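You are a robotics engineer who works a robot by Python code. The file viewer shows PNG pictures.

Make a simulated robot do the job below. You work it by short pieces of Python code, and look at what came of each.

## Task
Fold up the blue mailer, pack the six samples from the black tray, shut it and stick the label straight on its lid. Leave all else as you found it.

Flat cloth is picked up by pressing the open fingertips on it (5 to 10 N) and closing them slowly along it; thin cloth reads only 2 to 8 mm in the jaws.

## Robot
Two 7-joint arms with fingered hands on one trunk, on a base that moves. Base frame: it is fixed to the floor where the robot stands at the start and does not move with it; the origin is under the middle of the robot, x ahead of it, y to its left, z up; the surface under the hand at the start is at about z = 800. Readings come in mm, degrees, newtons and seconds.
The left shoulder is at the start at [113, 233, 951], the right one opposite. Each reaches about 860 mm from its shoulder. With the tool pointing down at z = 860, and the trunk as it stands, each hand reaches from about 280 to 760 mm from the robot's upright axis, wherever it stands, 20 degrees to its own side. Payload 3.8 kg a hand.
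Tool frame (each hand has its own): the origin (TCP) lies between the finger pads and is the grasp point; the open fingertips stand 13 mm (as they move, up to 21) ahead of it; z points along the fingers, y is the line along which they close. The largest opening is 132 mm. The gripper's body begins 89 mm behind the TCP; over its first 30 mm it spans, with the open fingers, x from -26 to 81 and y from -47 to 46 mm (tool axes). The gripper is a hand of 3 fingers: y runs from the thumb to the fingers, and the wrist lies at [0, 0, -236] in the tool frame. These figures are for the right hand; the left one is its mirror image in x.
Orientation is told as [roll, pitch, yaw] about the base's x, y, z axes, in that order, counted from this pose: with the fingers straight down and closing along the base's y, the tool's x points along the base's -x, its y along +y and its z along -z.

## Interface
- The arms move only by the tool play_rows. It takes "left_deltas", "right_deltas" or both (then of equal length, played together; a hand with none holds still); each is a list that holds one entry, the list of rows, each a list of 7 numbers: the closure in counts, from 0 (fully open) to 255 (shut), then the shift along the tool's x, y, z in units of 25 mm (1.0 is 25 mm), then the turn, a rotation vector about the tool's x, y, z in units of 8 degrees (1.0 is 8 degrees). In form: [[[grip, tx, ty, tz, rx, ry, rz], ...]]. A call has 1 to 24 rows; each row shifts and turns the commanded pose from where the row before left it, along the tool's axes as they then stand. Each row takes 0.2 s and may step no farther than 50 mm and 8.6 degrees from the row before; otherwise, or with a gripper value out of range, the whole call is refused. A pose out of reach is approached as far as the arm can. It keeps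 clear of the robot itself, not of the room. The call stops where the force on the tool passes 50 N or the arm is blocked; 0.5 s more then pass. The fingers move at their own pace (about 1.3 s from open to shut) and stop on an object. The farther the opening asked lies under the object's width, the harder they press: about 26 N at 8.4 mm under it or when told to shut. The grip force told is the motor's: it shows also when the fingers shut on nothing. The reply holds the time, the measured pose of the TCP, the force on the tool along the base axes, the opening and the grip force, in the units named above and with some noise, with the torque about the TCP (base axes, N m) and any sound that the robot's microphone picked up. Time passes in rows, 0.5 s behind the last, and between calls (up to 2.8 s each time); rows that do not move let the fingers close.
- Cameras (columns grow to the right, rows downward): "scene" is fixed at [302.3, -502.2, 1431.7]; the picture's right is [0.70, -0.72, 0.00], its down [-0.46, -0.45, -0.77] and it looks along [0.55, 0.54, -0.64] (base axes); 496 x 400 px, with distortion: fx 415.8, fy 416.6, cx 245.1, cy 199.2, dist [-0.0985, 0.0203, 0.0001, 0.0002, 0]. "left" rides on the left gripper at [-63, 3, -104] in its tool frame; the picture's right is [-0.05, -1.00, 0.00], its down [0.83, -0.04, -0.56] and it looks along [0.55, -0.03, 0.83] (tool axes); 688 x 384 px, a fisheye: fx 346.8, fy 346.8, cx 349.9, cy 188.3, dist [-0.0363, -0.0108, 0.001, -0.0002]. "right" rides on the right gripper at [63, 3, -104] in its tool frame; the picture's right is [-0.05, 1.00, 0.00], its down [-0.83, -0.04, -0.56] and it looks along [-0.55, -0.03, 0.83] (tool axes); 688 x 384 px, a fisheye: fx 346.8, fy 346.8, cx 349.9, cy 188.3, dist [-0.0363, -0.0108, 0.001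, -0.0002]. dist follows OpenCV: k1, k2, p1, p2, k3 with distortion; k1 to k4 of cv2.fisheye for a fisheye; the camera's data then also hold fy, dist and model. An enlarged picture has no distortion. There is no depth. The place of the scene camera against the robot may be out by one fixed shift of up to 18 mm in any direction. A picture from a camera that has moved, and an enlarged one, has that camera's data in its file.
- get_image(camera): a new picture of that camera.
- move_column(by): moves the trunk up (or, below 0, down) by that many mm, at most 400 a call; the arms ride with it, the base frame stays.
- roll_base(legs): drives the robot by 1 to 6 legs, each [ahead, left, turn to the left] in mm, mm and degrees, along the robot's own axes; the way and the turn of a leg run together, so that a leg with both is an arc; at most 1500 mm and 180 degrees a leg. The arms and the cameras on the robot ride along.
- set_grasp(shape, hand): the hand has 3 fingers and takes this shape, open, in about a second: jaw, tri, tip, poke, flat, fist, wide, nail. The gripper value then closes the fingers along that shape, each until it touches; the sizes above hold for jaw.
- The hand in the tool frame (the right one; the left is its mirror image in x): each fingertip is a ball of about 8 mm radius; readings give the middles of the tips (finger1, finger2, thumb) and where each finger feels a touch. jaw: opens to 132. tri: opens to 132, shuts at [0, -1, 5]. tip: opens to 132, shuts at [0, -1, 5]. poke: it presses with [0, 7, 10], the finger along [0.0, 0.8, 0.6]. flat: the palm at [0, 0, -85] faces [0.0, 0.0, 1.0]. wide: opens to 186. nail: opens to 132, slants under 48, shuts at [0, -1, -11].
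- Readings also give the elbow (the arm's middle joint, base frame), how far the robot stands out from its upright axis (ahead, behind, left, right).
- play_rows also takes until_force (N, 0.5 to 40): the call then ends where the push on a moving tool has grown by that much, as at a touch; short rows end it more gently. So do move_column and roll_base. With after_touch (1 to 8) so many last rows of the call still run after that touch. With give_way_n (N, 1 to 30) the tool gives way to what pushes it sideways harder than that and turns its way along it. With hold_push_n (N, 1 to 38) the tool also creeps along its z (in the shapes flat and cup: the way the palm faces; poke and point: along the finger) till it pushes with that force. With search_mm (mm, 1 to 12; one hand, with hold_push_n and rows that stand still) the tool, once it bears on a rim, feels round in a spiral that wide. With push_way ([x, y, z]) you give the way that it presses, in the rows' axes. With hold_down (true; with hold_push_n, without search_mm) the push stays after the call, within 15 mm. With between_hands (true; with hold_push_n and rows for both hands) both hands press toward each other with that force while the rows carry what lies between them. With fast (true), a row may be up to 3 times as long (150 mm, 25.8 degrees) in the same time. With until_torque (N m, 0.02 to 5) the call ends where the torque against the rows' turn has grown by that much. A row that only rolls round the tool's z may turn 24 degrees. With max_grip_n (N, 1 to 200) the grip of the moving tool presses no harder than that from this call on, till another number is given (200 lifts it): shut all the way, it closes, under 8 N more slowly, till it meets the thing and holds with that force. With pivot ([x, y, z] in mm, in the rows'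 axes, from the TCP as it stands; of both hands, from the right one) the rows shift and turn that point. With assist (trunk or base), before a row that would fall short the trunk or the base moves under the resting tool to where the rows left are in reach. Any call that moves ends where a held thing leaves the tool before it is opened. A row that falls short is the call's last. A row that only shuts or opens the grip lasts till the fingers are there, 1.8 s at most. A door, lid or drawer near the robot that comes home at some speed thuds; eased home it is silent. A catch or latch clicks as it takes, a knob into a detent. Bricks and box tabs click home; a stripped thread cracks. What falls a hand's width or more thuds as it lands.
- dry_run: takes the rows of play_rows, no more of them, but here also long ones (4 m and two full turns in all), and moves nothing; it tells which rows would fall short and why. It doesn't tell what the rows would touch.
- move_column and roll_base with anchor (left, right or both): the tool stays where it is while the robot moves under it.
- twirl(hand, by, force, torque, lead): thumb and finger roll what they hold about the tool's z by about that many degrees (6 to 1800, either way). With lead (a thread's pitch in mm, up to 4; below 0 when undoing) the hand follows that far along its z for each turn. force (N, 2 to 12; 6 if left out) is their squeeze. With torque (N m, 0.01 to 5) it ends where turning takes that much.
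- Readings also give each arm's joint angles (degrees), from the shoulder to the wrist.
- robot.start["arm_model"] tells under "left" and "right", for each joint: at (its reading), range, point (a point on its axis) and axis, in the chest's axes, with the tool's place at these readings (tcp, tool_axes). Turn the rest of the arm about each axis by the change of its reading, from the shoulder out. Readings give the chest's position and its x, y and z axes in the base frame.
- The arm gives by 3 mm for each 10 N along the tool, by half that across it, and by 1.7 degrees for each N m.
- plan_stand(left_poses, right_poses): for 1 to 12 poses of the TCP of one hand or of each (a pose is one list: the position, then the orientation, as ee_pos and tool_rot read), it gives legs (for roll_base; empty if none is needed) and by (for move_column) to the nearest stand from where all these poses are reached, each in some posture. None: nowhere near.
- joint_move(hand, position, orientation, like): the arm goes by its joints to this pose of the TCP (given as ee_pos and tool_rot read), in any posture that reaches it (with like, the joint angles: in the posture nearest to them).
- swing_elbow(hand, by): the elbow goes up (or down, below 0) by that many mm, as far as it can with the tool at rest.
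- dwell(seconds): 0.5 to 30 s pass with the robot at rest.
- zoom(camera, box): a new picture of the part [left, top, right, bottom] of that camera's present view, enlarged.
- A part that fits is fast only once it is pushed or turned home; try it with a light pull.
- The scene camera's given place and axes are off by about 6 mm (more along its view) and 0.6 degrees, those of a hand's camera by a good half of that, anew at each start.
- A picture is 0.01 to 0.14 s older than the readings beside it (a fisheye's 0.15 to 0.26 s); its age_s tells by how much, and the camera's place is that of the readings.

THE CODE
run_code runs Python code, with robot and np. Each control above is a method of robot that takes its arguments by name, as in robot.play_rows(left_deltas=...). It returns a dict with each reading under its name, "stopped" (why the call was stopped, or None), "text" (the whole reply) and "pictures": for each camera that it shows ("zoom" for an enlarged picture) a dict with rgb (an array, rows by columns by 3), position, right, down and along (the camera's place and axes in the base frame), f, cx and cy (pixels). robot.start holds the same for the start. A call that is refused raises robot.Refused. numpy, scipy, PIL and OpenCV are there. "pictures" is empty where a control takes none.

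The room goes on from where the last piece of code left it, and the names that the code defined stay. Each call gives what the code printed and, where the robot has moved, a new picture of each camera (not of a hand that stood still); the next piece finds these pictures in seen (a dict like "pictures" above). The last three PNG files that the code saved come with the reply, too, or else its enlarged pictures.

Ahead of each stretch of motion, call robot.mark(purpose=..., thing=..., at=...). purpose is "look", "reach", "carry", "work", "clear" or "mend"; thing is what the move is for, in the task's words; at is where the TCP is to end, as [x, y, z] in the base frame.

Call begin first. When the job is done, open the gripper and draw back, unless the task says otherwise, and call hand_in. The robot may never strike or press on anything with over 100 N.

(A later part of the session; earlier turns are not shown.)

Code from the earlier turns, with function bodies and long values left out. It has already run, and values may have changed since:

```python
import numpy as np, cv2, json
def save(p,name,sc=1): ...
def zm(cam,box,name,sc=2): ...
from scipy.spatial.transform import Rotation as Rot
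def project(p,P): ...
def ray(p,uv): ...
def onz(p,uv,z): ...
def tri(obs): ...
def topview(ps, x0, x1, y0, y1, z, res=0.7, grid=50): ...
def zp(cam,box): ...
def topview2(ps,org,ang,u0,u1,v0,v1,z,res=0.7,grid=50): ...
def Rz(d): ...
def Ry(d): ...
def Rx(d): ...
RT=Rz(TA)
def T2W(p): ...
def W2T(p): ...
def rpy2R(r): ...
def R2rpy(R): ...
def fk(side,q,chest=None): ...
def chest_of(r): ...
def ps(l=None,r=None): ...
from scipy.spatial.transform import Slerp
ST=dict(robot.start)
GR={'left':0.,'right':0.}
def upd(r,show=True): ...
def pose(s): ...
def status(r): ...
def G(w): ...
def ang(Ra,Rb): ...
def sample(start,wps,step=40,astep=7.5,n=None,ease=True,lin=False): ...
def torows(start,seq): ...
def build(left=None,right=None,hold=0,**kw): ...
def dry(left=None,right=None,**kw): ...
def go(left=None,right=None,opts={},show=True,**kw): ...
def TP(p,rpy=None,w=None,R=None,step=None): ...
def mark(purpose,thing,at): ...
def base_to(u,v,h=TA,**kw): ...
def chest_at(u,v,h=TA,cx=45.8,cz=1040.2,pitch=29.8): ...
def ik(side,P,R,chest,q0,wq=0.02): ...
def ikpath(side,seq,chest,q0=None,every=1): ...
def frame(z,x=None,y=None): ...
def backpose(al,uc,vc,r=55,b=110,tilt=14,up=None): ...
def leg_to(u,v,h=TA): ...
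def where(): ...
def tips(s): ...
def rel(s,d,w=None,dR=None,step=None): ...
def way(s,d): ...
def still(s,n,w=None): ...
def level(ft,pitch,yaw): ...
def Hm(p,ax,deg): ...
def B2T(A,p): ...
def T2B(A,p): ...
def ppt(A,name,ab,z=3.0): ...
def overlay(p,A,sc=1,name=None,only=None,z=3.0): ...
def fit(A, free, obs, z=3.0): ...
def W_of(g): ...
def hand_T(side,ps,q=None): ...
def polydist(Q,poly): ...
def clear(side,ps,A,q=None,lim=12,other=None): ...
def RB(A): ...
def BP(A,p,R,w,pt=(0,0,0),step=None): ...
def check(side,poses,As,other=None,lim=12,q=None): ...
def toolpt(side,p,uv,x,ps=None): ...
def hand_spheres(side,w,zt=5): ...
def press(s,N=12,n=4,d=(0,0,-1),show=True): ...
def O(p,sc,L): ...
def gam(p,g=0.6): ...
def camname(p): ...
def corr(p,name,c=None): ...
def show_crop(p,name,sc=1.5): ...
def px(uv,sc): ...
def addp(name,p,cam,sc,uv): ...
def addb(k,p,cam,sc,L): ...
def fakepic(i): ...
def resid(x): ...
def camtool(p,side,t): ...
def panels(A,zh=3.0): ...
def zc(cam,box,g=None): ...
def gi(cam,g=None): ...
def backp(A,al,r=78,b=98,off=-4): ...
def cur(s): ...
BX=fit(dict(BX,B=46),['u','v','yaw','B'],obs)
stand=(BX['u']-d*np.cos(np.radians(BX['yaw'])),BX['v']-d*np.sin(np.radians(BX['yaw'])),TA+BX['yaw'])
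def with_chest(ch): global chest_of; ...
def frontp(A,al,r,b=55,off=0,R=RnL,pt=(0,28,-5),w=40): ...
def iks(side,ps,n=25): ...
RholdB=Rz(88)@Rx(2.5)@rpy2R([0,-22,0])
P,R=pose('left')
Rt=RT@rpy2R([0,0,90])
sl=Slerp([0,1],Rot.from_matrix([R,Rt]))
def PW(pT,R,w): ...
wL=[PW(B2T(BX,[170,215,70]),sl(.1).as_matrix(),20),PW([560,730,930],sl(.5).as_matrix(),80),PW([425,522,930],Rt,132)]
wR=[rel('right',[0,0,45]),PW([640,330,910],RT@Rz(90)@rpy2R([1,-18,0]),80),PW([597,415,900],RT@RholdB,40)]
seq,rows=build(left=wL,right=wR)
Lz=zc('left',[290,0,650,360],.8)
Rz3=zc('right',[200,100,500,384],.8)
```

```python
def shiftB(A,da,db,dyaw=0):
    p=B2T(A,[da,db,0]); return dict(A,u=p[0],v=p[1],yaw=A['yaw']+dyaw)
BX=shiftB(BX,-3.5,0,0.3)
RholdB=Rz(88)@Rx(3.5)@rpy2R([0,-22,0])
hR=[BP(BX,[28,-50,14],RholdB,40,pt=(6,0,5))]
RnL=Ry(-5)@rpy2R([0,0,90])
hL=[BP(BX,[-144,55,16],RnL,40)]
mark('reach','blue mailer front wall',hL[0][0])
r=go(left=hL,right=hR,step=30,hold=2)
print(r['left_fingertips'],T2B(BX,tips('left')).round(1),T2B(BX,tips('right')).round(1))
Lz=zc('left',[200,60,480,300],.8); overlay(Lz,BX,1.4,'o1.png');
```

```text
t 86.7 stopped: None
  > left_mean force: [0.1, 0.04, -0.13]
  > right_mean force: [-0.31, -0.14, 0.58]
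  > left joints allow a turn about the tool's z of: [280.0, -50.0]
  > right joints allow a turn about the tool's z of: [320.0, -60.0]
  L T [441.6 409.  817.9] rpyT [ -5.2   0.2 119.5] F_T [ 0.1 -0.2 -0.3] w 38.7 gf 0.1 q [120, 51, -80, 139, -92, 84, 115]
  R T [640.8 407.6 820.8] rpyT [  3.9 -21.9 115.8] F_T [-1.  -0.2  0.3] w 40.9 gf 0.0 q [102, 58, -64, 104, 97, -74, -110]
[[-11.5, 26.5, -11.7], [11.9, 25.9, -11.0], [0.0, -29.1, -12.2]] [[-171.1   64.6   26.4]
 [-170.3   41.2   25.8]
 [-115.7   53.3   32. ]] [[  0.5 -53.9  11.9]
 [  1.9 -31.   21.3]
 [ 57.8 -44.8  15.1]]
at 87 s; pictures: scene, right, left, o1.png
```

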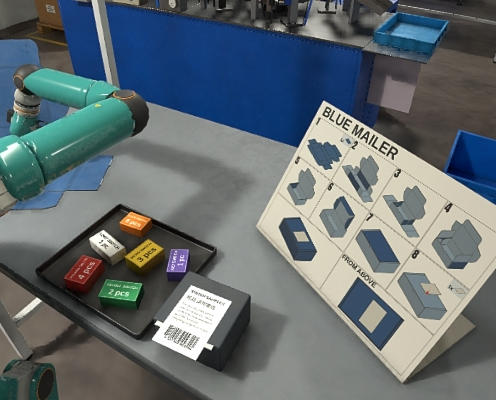

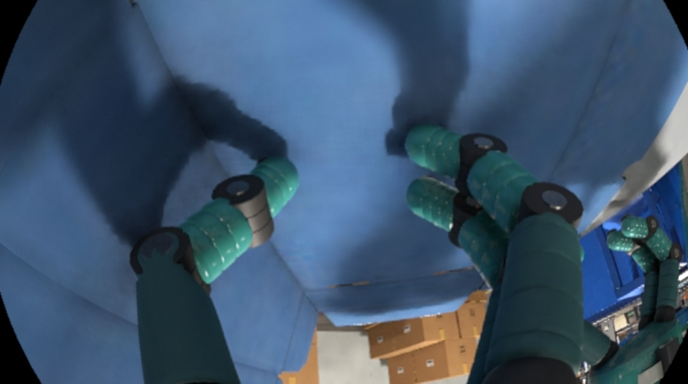

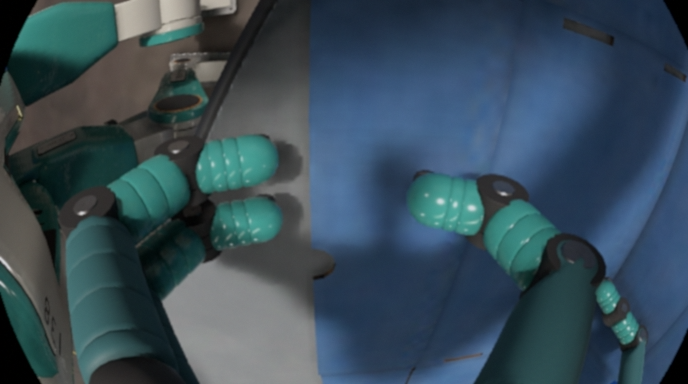

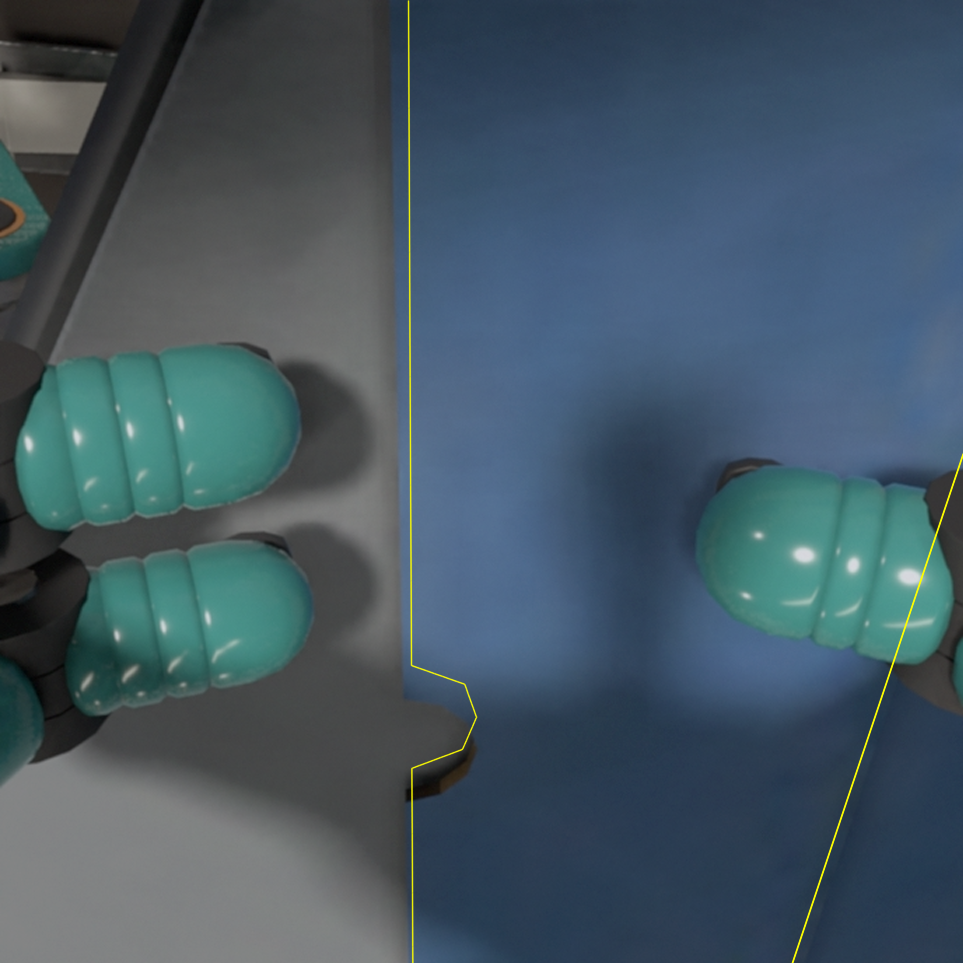

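```python
Lp=seen['left']; P,R=pose('left')
def toolpt2(side,p,uv,x):
    P,R=pose(side); o=np.array([-63,3,-104.]) if side=='left' else np.array([63,3,-104.]); d=R.T@ray(p,uv); return (o+d*(x-o[0])/d[0]).round(1)
print('joints',toolpt2('left',Lp,(88,207),-22),toolpt2('left',Lp,(180,147),-22),'ball',toolpt2('left',Lp,(255,159),-11.5),'thumb',toolpt2('left',Lp,(503,188),-11),toolpt2('left',Lp,(434,200),0))
for xx in (-4,-5,-6): print('thumb nail',toolpt2('left',Lz,px((724,473),1.4),xx),toolpt2('left',Lz,px((752,459),1.4),xx),'finger nail',toolpt2('left',Lz,px((268,354),1.4),xx-11.5))
Rz5=zc('right',[590,180,688,278],.7); save(Rz5,'a1.png',1.3)
```

```text
joints [-22.   61.7 -55.1] [-22.   48.1 -25.6] ball [-11.5  29.8 -12.8] thumb [-11.  -46.4 -22.3] [  0.  -27.5 -14.3]
thumb nail [ -4.  -22.1  -6. ] [ -4.  -25.8  -2.7] finger nail [-15.5  26.5  -5.6]
thumb nail [ -5.  -21.7  -7.6] [ -5.  -25.3  -4.4] finger nail [-16.5  26.   -7.6]
thumb nail [ -6.  -21.2  -9.3] [ -6.  -24.8  -6.1] finger nail [-17.5  25.5  -9.7]
at 87 s; pictures: a1.png
```

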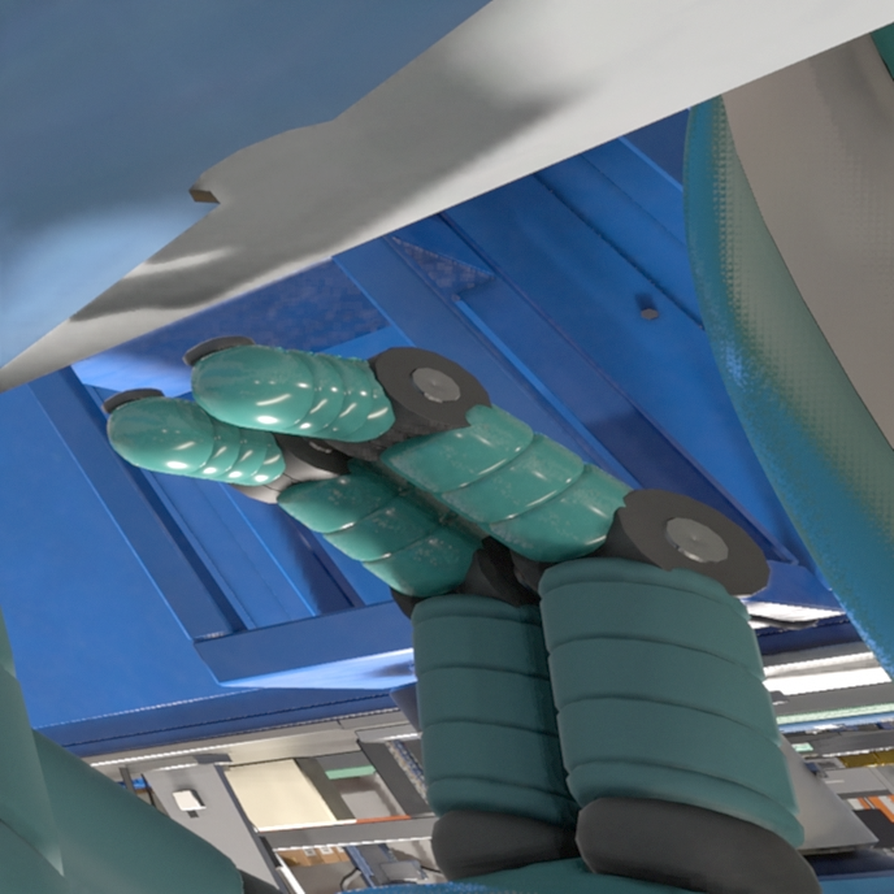

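```python
def relB(s,d,w=None,step=None,A=None): return rel(s,RB(A or BX)@np.array(d,float),w=w,step=step)
mark('work','blue mailer front wall',pose('left')[0]+T2W([10,6,-15]))
r=press('right',28,4,show=False)
r=go(left=[relB('left',[1,0,-11])],step=6,ease=False,show=False)
r=upd(robot.play_rows(left_deltas=still('left',7),hold_push_n=3,push_way=way('left',[0,0,-1])))
print(T2B(BX,tips('left')).round(1))
P,R=pose('left'); d=R.T@T2W(RB(BX)@np.array([2.,0,0]))/25
r=upd(robot.play_rows(left_deltas=[[[GR['left'],*map(float,d),0,0,0]]*8],hold_push_n=3,push_way=way('left',[0,0,-1]),until_force=7))
print(T2B(BX,tips('left')).round(1))
Rz5=zc('right',[560,140,688,268],.7); save(Rz5,'a1.png',1.3)
```

```text
t 91.6 stopped: None
  > left_mean force: [0.05, 0.28, 0.33]
  > left_touch: [[-13.4, 27.4, -3.2], [10.0, 28.2, -3.6], -]
  > right_mean force: [-0.55, -2.51, 27.26]
  > right_touch: [[16.0, 28.0, 12.0], -, [5.2, -27.5, 13.3]]
  > left joints allow a turn about the tool's z of: [290.0, -60.0]
  L T [439.6 410.8 798.8] rpyT [ -5.1   0.2 119.4] F_T [-0.5  0.6  1.4] w 40.3 gf 0.0 q [117, 50, -82, 138, -96, 84, 115]
  R T [640.5 407.9 819.9] rpyT [  3.6 -22.2 115.8] F_T [-1.5 -2.3 27.2] w 40.3 gf 0.9 q [101, 58, -64, 104, 97, -74, -111]
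[[-173.3   67.5    6.7]
 [-173.2   43.7    6.5]
 [-116.6   55.8   12.8]]
t 93.7 stopped: None
  > left_touch: [[-11.6, 25.4, -3.1], [11.1, 24.6, -4.8], -]
  > right_touch: [[15.5, 27.4, 11.9], -, [5.3, -28.6, 13.6]]
  > left joints allow a turn about the tool's z of: [280.0, -60.0]
  L T [452.4 418.5 800.6] rpyT [ -4.9   0.2 119.3] F_T [-4.8 -2.3  4.2] w 40.5 gf 0.1 q [117, 51, -82, 136, -95, 83, 111]
  R T [638.7 406.9 818.7] rpyT [  3.6 -22.2 115.8] F_T [-1.2 -2.6 25.8] w 40.2 gf 0.9 q [101, 58, -64, 104, 97, -74, -111]
[[-160.6   67.5    6.7]
 [-159.5   44.7    7.6]
 [-101.6   56.1   14.5]]
at 94 s; pictures: scene, left, a1.png
```

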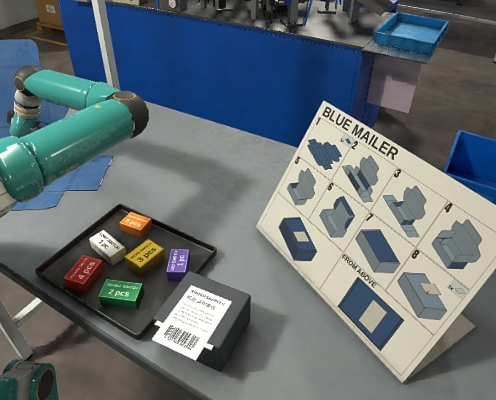

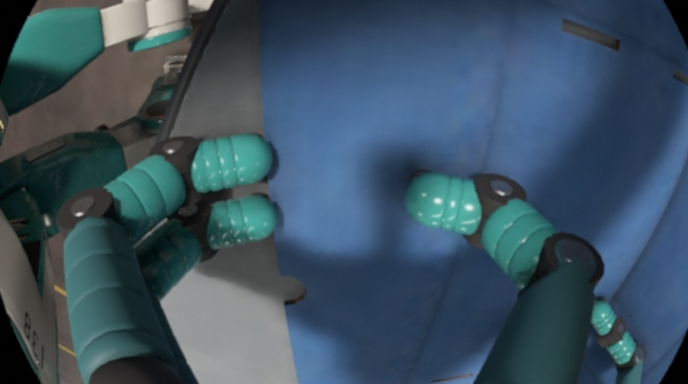

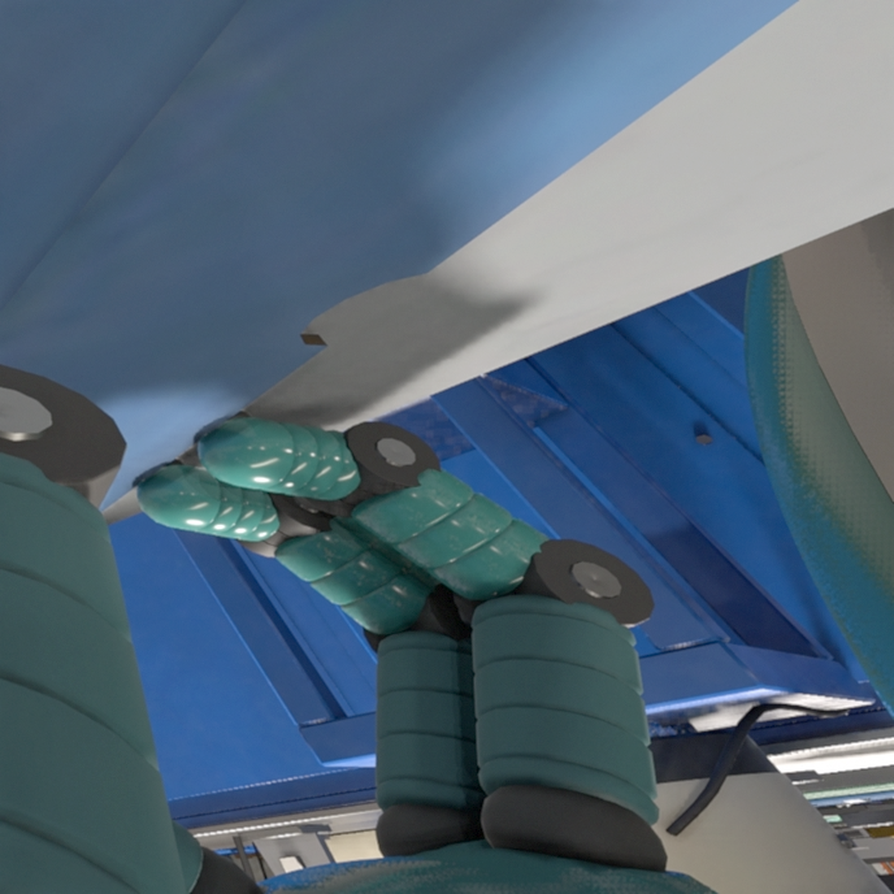

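```python
save(zc('right',[565,195,625,255],.7),'a1.png',1.3); save(zc('left',[220,120,340,250],.7),'a2.png',1.3)
```

```text
at 94 s; pictures: a1.png, a2.png
```

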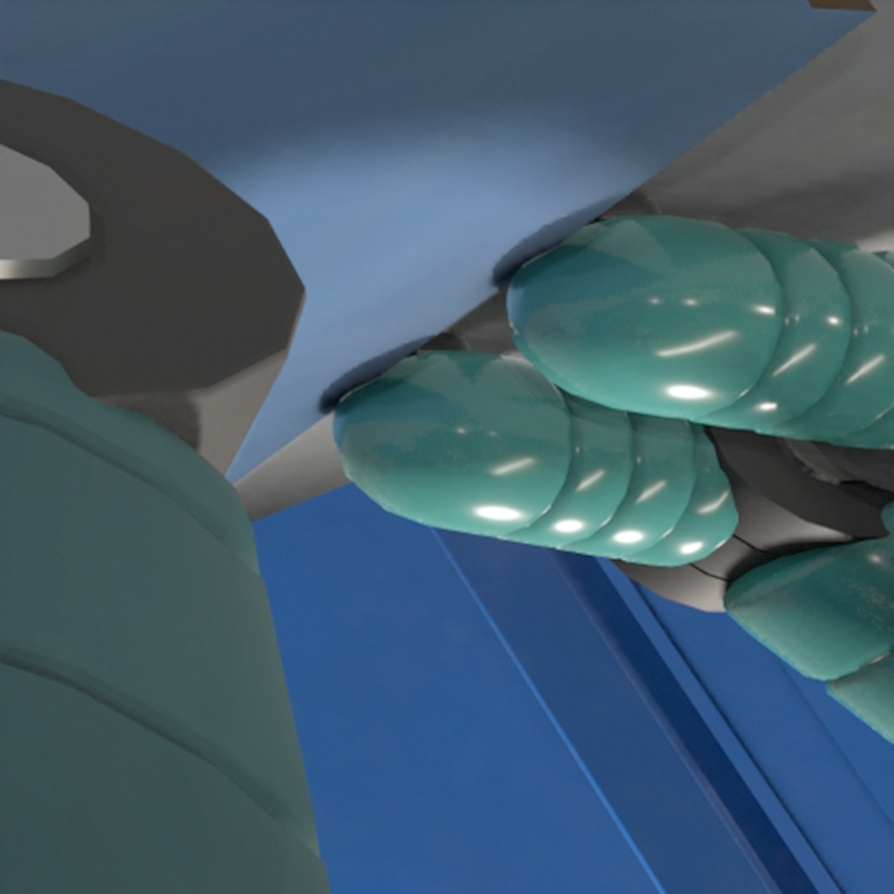

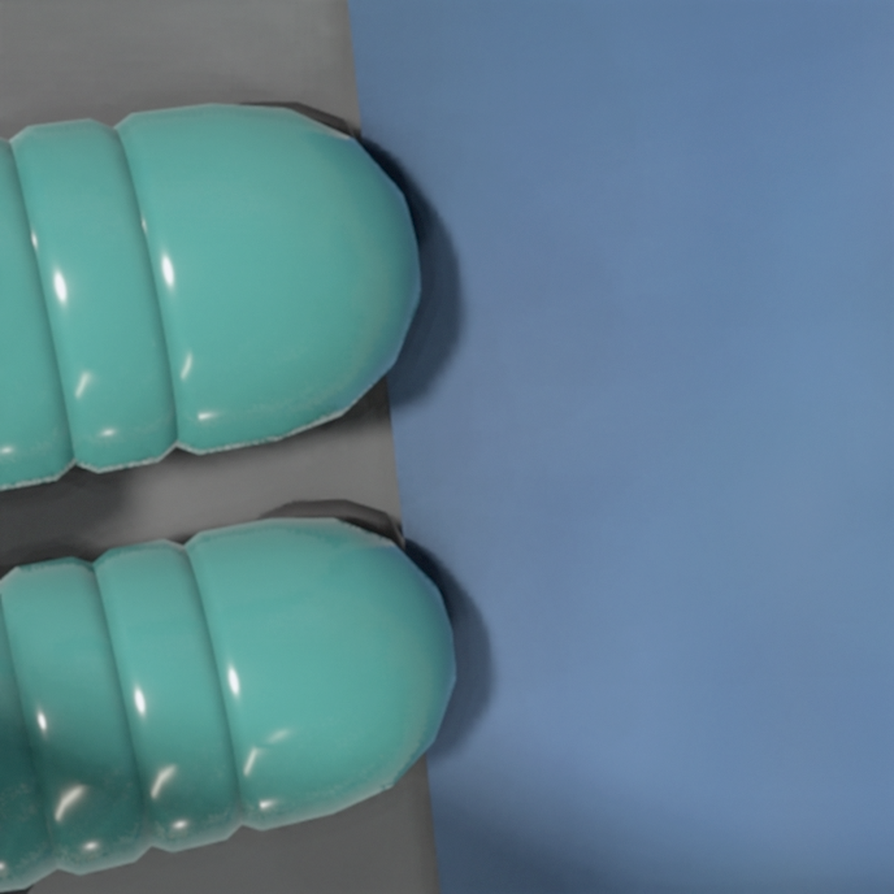

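```python
CMD0=cur('left'); print(T2B(BX,W2T(CMD0[0])).round(1))
def arcF(al,dl):
    a_=np.radians(al); v0=np.array([-75.,0,-1]); v=Ry(al)@v0*(75-dl)/75
    return (CMD0[0]+T2W(RB(BX)@(v-v0)),CMD0[1],CMD0[2])
mark('work','blue mailer front wall',arcF(40,2)[0])
r=go(left=[arcF(a,.7+a/30) for a in (3,10,20,30,40)],step=6,hold=3,opts=dict(until_force=14))
print(T2B(BX,tips('left')).round(1))
```

```text
[-128.7   56.    -1.4]
t 96.7 stopped: None
  > left_mean force: [0.24, -0.02, -0.25]
  > right_mean force: [-0.84, -2.66, 27.09]
  > right_touch: [[15.9, 27.2, 11.9], -, [5.0, -28.1, 13.0]]
  > left joints allow a turn about the tool's z of: [270.0, -60.0]
  L T [470.7 427.4 847.5] rpyT [ -5.    0.2 119.3] F_T [-0.6 -0.1  0.3] w 39.2 gf 0.1 q [121, 54, -77, 132, -87, 86, 106]
  R T [639.  407.1 818.7] rpyT [  3.6 -22.2 115.8] F_T [-0.5 -0.9 26.7] w 40.0 gf 1.4 q [101, 58, -64, 104, 97, -74, -111]
[[-138.6   67.2   54.9]
 [-137.2   42.8   54.9]
 [ -81.2   54.9   59.8]]
at 97 s; pictures: scene, left
```

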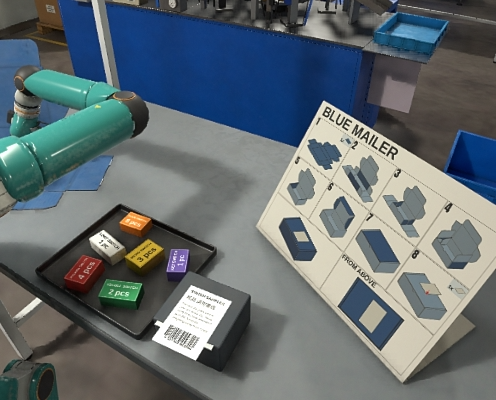

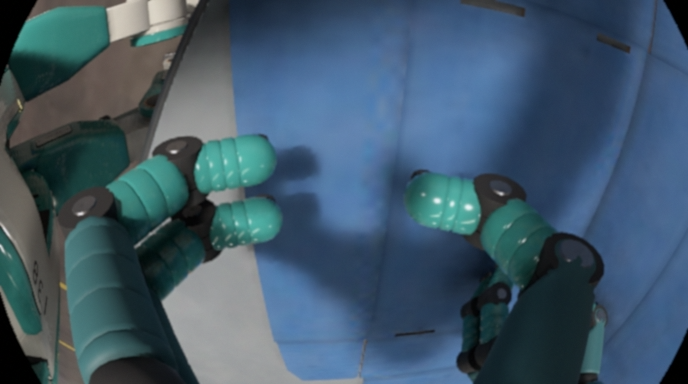

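```python
Lz=zc('left',[200,0,640,384],.8); overlay(Lz,BX,1.4,'o1.png')
Rz5=zc('right',[480,0,688,280],.7); overlay(Rz5,BX,1.3,'o2.png');
```

```text
at 97 s; pictures: o1.png, o2.png
```

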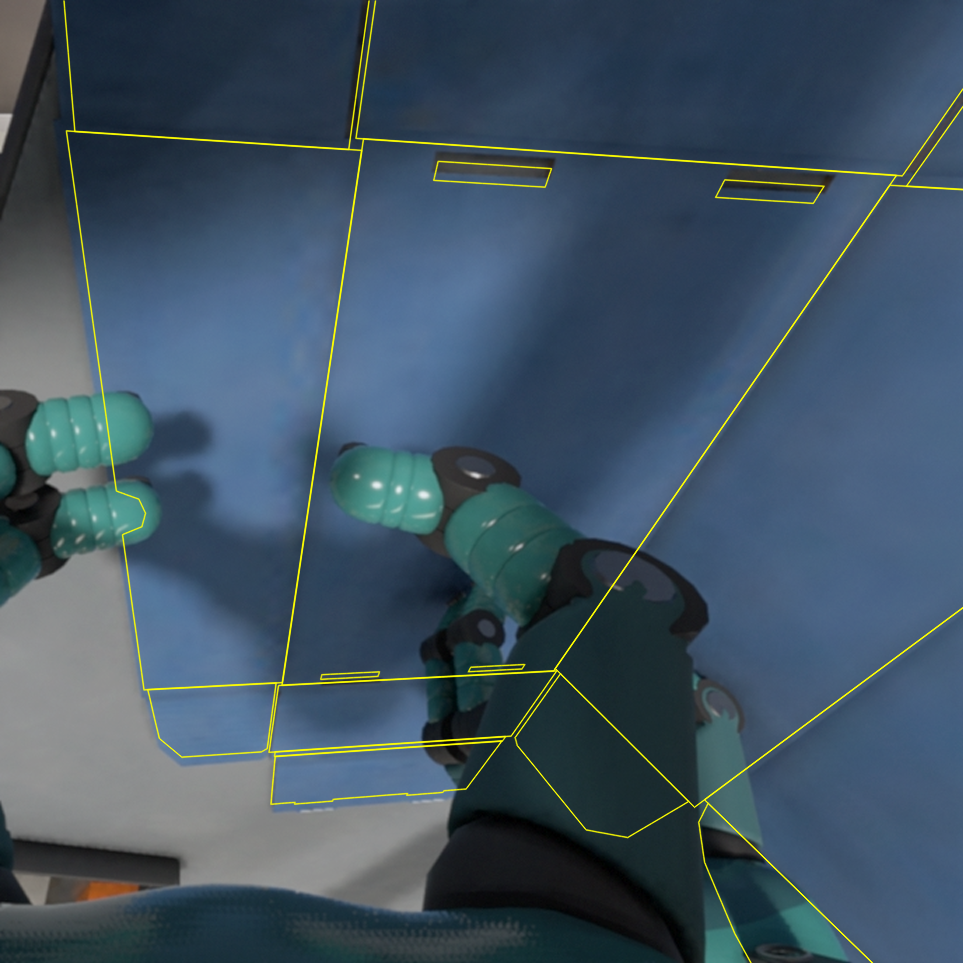

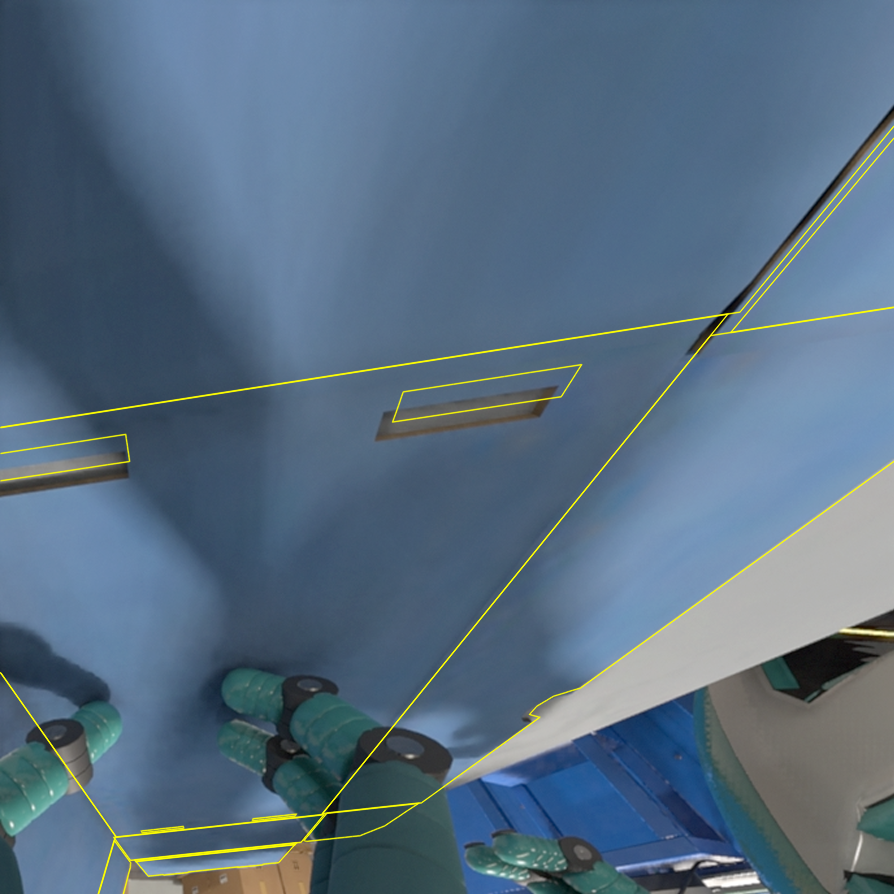

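```python
Rhk=Ry(9)@rpy2R([0,0,90]); ptn=(0,-24,-3)
wL=[BP(BX,[-70,135,30],Rhk,40,pt=ptn),BP(BX,[-73,143,4],Rhk,40,pt=ptn)]
dry(left=wL)
mark('mend','blue mailer',wL[-1][0])
r=go(left=wL,step=30,show=False)
r=upd(robot.play_rows(left_deltas=still('left',6),hold_push_n=4,push_way=way('left',[0,0,-1])))
print(T2B(BX,tips('left')).round(1))
P,R=pose('left'); d=R.T@T2W(RB(BX)@np.array([-2.,0,0]))/25
r=upd(robot.play_rows(left_deltas=[[[GR['left'],*map(float,d),0,0,0]]*9],hold_push_n=4,push_way=way('left',[0,0,-1]),until_force=5))
print(T2B(BX,tips('left')).round(1))
save(zc('left',[330,110,510,290],.7),'a2.png',1)
```

```text
dry 4 rows: every row is in reach
left fingertips at the last pose, as now bent (base frame): [[279.0, 589.0, 819.0], [296.0, 572.0, 819.0], [328.0, 619.0, 810.0]]
t 99.9 stopped: None
  > left_mean force: [-0.14, 0.57, 2.97]
  > left_touch: [-, -, [-0.3, -30.0, -3.9]]
  > right_mean force: [-0.73, -2.92, 26.85]
  > right_touch: [[15.9, 26.9, 12.3], -, [4.8, -28.2, 13.1]]
  > left joints allow a turn about the tool's z of: [250.0, -90.0]
  L T [436.3 511.1 803.8] rpyT [8.400e+00 1.000e-01 1.193e+02] F_T [0.3 0.  3.4] w 40.3 gf 0.0 q [110, 69, -78, 128, -81, 83, 83]
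  R T [639.  407.1 818.7] rpyT [  3.7 -22.1 115.8] F_T [-0.9 -2.7 27.2] w 40.5 gf 1.6 q [101, 58, -64, 104, 97, -74, -111]
[[-125.   157.    17.8]
 [-123.6  132.6   17.5]
 [ -68.   144.9   10.9]]
t 102.0 stopped: None
  > left_touch: [-, -, [-0.3, -30.5, -3.4]]
  > right_touch: [[15.5, 27.0, 11.7], -, [4.6, -28.2, 13.3]]
  > left joints allow a turn about the tool's z of: [260.0, -80.0]
  L T [422.6 502.3 804.7] rpyT [8.300e+00 1.000e-01 1.193e+02] F_T [1.3 0.9 4. ] w 40.0 gf 0.1 q [110, 69, -78, 131, -81, 83, 86]
  R T [639.  407.2 818.7] rpyT [  3.7 -22.1 115.8] F_T [-1.5 -2.6 26.8] w 40.4 gf 1.4 q [101, 58, -64, 104, 97, -74, -111]
[[-141.2  156.    18.7]
 [-139.8  131.6   18.3]
 [ -84.2  144.    11.8]]
at 102 s; pictures: scene, left, a2.png
```

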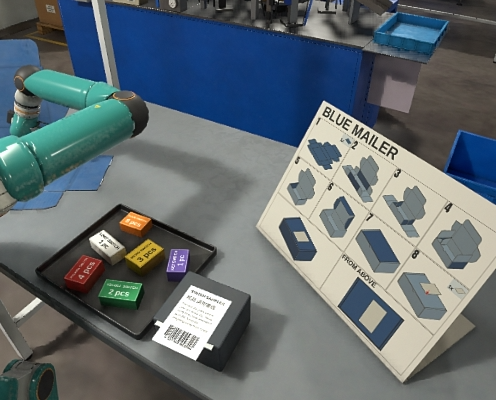

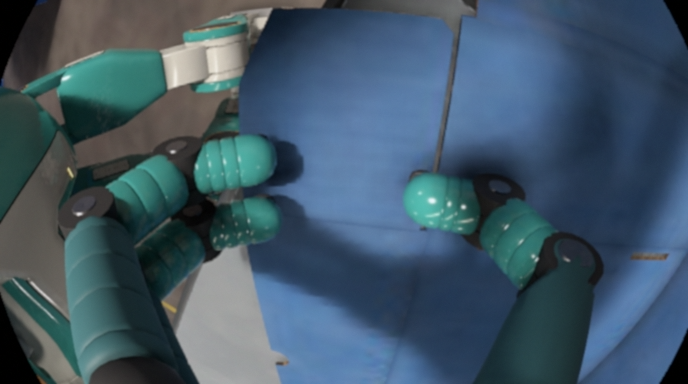

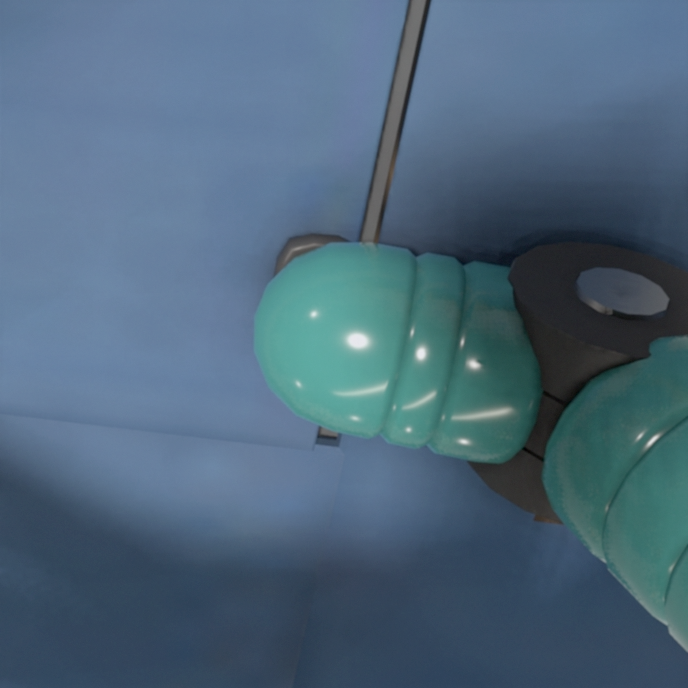

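```python
mark('carry','blue mailer',pose('left')[0]+T2W([-48,0,0]))
r=go(right=[relB('right',[0,0,5])],left=[relB('left',[5.5,0,0.5])],step=8,ease=False,show=False)
r=press('left',14,4,show=False)
print(T2B(BX,tips('left')).round(1))
x_,y_,h_=ST['robot x, y, heading']; d=Rz(h_).T@T2W([-50,6,0])
r=upd(robot.roll_base(legs=[[float(d[0]),float(d[1]),0.]])); where()
print(tips('left').round(1))
save(zc('left',[330,110,510,290],.7),'a2.png',1)
```

```text
[[-134.9  157.1   15.1]
 [-133.4  132.7   14.7]
 [ -78.6  145.1    9.6]]
t 107.0 stopped: stopped in leg 1: the held thing left the tool; the commanded pose is now the measured one
  > right_touch: [[15.8, 28.9, 15.5], -, -]
  > stopped in leg 1: the held thing left the tool; the commanded pose is now the measured one
  L T [379.9 511.  804.8] rpyT [ 7.400e+00 -1.000e-01  1.194e+02] F_T [-0.1 -0.2 -1. ] w 39.9 gf 0.1 q [110, 69, -78, 131, -82, 83, 86]
  R T [588.  412.9 821.9] rpyT [  3.9 -21.8 115.8] F_T [0.6 0.2 0.8] w 40.5 gf 0.0 q [101, 58, -64, 104, 97, -74, -110]
robot T [128.8 211. ] 29.1 chest [ 171.  232. 1046.]
[[350.4 508.4 819.1]
 [363.6 487.8 818.7]
 [407.2 526.9 812.5]]
at 107 s; pictures: scene, right, left, a2.png
```

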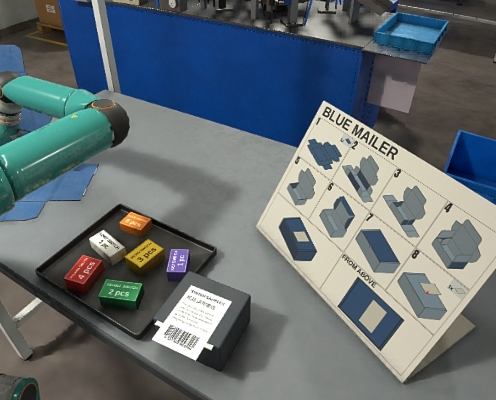

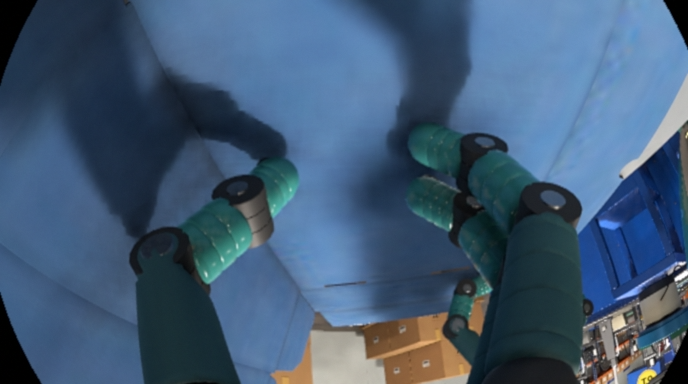

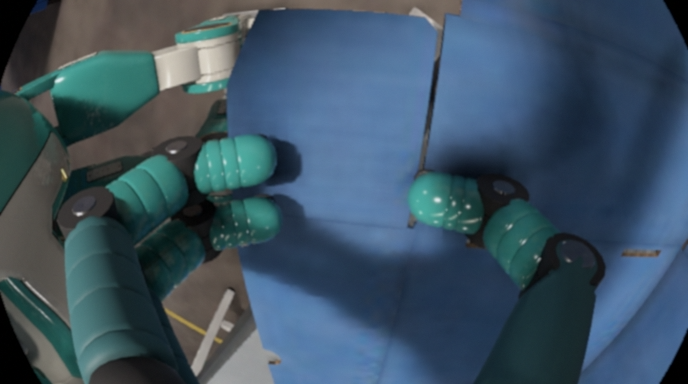

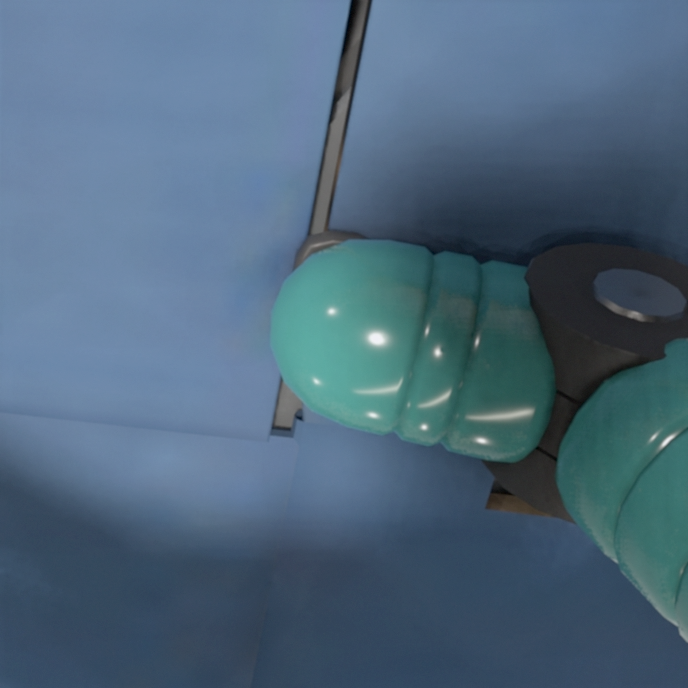

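```python
BX=dict(BX,u=BX['u']-51,v=BX['v']+5.5)
Rz5=zc('right',[480,0,688,280],.7); overlay(Rz5,BX,1.3,'o2.png')
Lz=zc('left',[220,0,688,384],.8); overlay(Lz,BX,1.4,'o1.png');
```

```text
at 107 s; pictures: o2.png, o1.png
```

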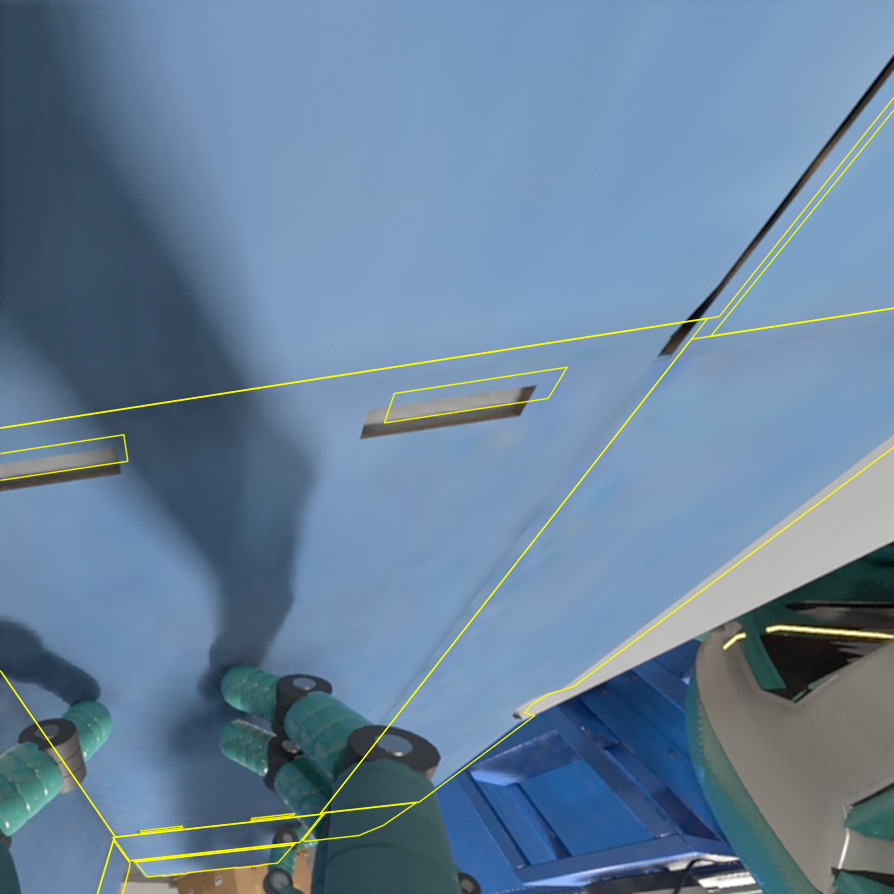

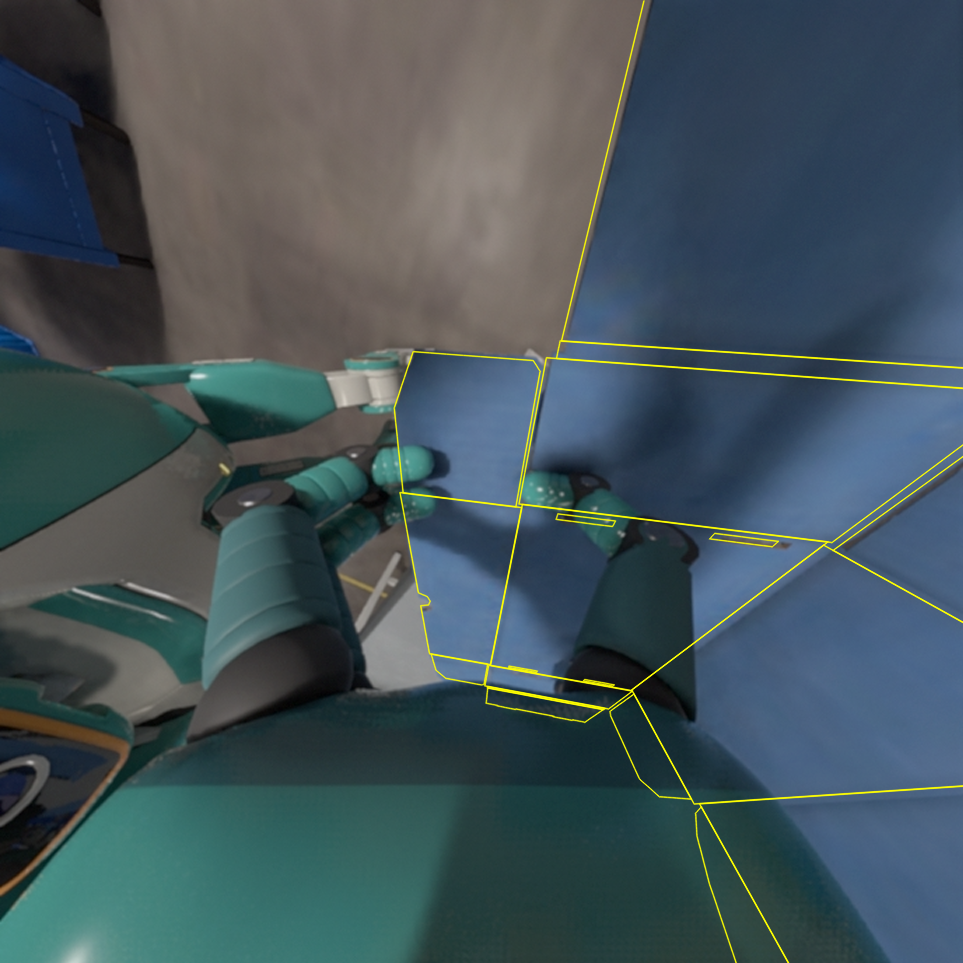

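```python
BX=shiftB(BX,2.5,1.5)
def frontp(A,al,r=64,b=110,off=-3):
    a_=np.radians(al); d=np.array([-np.cos(a_),0,np.sin(a_)]); n=np.array([np.sin(a_),0,np.cos(a_)])
    tilt=np.interp(al,[0,90,140],[21,20,40]); up=np.interp(al,[0,30,90,140],[8,8,35,25])
    z=np.array([0,-1.,0])+np.tan(np.radians(tilt))*n-np.tan(np.radians(up))*d
    return BP(A,np.array([-81,b,3])+r*d-(11+off)*n,frame(z,x=n),0,pt=(11.5,2.6,3))
P,R=pose('left'); p0=frontp(BX,0,off=9); sl=Slerp([0,1],Rot.from_matrix([R,p0[1]]))
w1=[PW(B2T(BX,[-135,190,35]),sl(.15).as_matrix(),40)]
w2=[PW(B2T(BX,[-165,250,20]),sl(.55).as_matrix(),50),PW(B2T(BX,[-165,240,-45]),sl(.9).as_matrix(),0),frontp(BX,0,b=170,off=32),p0]
q=check('left',sample(cur('left'),w1+w2,step=50,astep=16),BX,lim=20)
als=[0,20,45,70,90,110,125,140]
check('left',[frontp(BX,a) for a in als],[dict(BX,F=a) for a in als],q=q,other=hand_T('right',cur('right'),ST['right_joint angles']),lim=8)
print(clear('right',cur('right'),dict(BX,F=140),lim=20), T2B(BX,tips('right')).round())
dry(left=w1+w2+[frontp(BX,a) for a in als]);
```

```text
0 [-119.  161.   20.]  [108, 79, -75, 135, -79, 78, 81] ['eFL/thtip 0', 'oL/thtip 4', 'table/thtip 4']
1 [-137.  193.   35.]  [103, 98, -74, 141, -71, 64, 64] ['eFL/thtip 17']
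2 [-151.  221.   32.]  [99, 114, -83, 140, -57, 49, 35] []
3 [-161.  242.   27.]  [100, 121, -99, 135, -33, 44, -1] []
4 [-165.  250.   19.]  [101, 119, -114, 128, -10, 48, -32] []
5 [-165.  248.   -7.]  [92, 107, -120, 118, 14, 58, -62] []
6 [-165.  243.  -37.]  [78, 92, -118, 106, 28, 74, -79] []
7 [-161.  227.  -48.]  [72, 82, -115, 99, 33, 84, -85] []
8 [-143.  174.  -52.]  [70, 73, -111, 98, 38, 84, -88] []
9 [-140.  131.  -41.]  [72, 70, -110, 102, 41, 77, -90] []
10 [-142.  109.  -29.]  [73, 70, -109, 106, 42, 73, -92] ['F/f+tip 9', 'F/f+ 14', 'eFL/f+tip 11', 'eFL/f+ 14', 'table/thtip 12']
0 [-142.  109.  -17.]  [74, 72, -109, 109, 42, 72, -92] ['F/f+tip -3', 'F/f+ 3', 'eFL/f+tip 0', 'eFL/f+ 3']
1 [-145.  109.    5.]  [76, 78, -112, 120, 50, 66, -80] ['F/f+tip -3', 'F/f+ 3', 'eFL/f+tip 0', 'eFL/f+ 3']
2 [-138.  110.   32.]  [81, 89, -114, 137, 66, 51, -71] ['F/f+tip -3', 'F/f+ 3', 'eFL/f+tip 0', 'eFL/f+ 3']
3 [-121.  110.   54.] IK 10/5 [127, 97, -147, 144, 78, 31, -47] ['F/f+tip -3', 'F/f+ 3', 'eFL/f+tip 1', 'eFL/f+ 4']
4 [-101.  111.   65.] IK 5/2 [151, 100, -147, 144, -34, 5, 99] ['F/f+tip -3', 'F/f+ 4', 'eFL/f+tip 2', 'eFL/f+ 6']
5 [-79. 110.  67.]  [155, 96, -147, 141, -36, 6, 124] ['F/f+tip -3', 'F/f+ 5', 'eFL/f+tip 3', 'eFL/f+ 6']
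6 [-62. 108.  63.]  [155, 91, -145, 136, -28, 10, 133] ['F/f+tip -3', 'F/f+ 6', 'eFL/f+tip 3', 'eFL/f+ 7']
7 [-47. 107.  56.]  [156, 84, -146, 131, -21, 14, 142] ['F/f+tip -3', 'F/f+ 8', 'eFL/f+tip 3']
['base/f+tip 3', 'F/f-tip 18', 'F/f+ 1', 'B/th 16', 'table/f+tip 6'] [[ -5. -54.  13.]
 [ -2. -32.  22.]
 [ 54. -46.  16.]]
dry 38 rows: left hand would fall short: row 17, 18, 19, 20, 21, 22, 23, 24 (row 17: joint 4 at its end (1 is at the shoulder); short by 7.0 mm and 6.0 degrees; another posture of the arm reaches the last pose; with assist the robot looks for a place from which the rows are in reach)
left fingertips at the last pose, as now bent (base frame): [[331.0, 600.0, 886.0], [333.0, 621.0, 875.0], [286.0, 602.0, 847.0]]
at 107 s; pictures: scene
```

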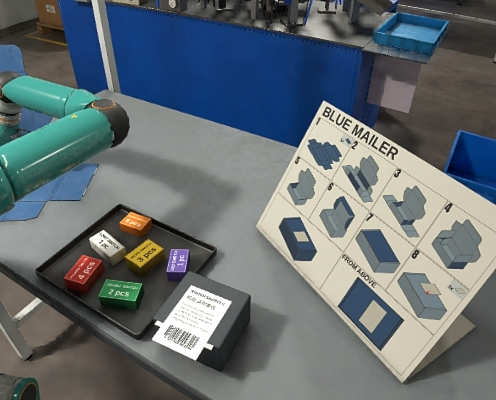

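```python
mark('reach','blue mailer front wall',frontp(BX,0,off=9)[0])
r=go(left=[PW(B2T(BX,[-100,200,45]),sl(.15).as_matrix(),90)],right=[relB('right',[7,0,1])],show=False)
r=upd(robot.roll_base(legs=[[-80.,0.,0.]],anchor='right')); where()
r=upd(robot.set_grasp(shape='jaw',hand='left'),False); GR['left']=0
w2=[PW(B2T(BX,[-180,235,15]),sl(.55).as_matrix(),40),PW(B2T(BX,[-170,225,-45]),sl(.9).as_matrix(),0),frontp(BX,0,b=165,off=32),p0]
q=check('left',sample(cur('left'),w2,step=50,astep=16),BX,lim=20)
check('left',[frontp(BX,a) for a in als],[dict(BX,F=a) for a in als],q=q,other=hand_T('right',cur('right'),ST['right_joint angles']),lim=0)
print(T2B(BX,tips('right')).round())
dry(left=w2+[frontp(BX,a) for a in als]);
```

```text
t 111.0 stopped: None
  L T [287.9 528.4 845. ] rpyT [  5.8  16.3 121.3] F_T [ 0.1  0.4 -0.1] w 88.2 gf 0.1 q [103, 94, -68, 133, -69, 71, 62]
  R T [595.7 417.5 820.9] rpyT [  3.9 -21.8 115.9] F_T [-0.   0.7  0.4] w 41.1 gf 0.1 q [104, 49, -62, 80, 99, -80, -125]
robot T [ 61.2 171.4] 29.1 chest [ 103.  194. 1041.]
0 [-181.  211.   42.]  [99, 101, -69, 133, -64, 63, 52] []
1 [-181.  226.   34.]  [93, 110, -76, 130, -46, 49, 24] []
2 [-180.  234.   22.]  [87, 112, -85, 124, -21, 44, -9] []
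3 [-180.  235.    4.]  [79, 106, -89, 117, 3, 50, -39] []
4 [-176.  231.  -26.]  [68, 95, -89, 106, 19, 62, -58] []
5 [-169.  224.  -45.]  [61, 82, -87, 93, 26, 76, -66] []
6 [-147.  179.  -51.]  [61, 72, -85, 88, 30, 78, -68] []
7 [-139.  132.  -43.]  [62, 68, -83, 91, 31, 73, -70] []
8 [-142.  109.  -29.]  [63, 68, -83, 96, 33, 68, -72] ['F/f+tip 9', 'F/f+ 14', 'eFL/f+tip 11', 'eFL/f+ 14', 'table/thtip 12']
0 [-142.  109.  -17.]  [63, 69, -82, 98, 33, 67, -71] ['F/f+tip -3']
1 [-145.  109.    5.]  [64, 76, -84, 110, 42, 58, -60] ['F/f+tip -3']
2 [-138.  110.   32.]  [67, 88, -84, 128, 61, 40, -53] ['F/f+tip -3']
3 [-121.  110.   54.]  [79, 98, -79, 139, 91, 12, -47] ['F/f+tip -3']
4 [-101.  111.   65.]  [90, 97, -72, 134, 111, -18, -40] ['F/f+tip -3']
5 [-79. 110.  67.]  [94, 93, -72, 127, 120, -26, -30] ['F/f+tip -3']
6 [-62. 108.  63.]  [98, 89, -74, 121, 122, -32, -17] ['F/f+tip -3']
7 [-47. 107.  56.]  [102, 85, -77, 115, 122, -38, -5] ['F/f+tip -3']
[[  5. -55.  13.]
 [  7. -32.  21.]
 [ 63. -45.  15.]]
dry 35 rows: every row is in reach
left fingertips at the last pose, as now bent (base frame): [[377.0, 601.0, 902.0], [382.0, 622.0, 892.0], [261.0, 588.0, 811.0]]
at 112 s; pictures: scene, right, left
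```

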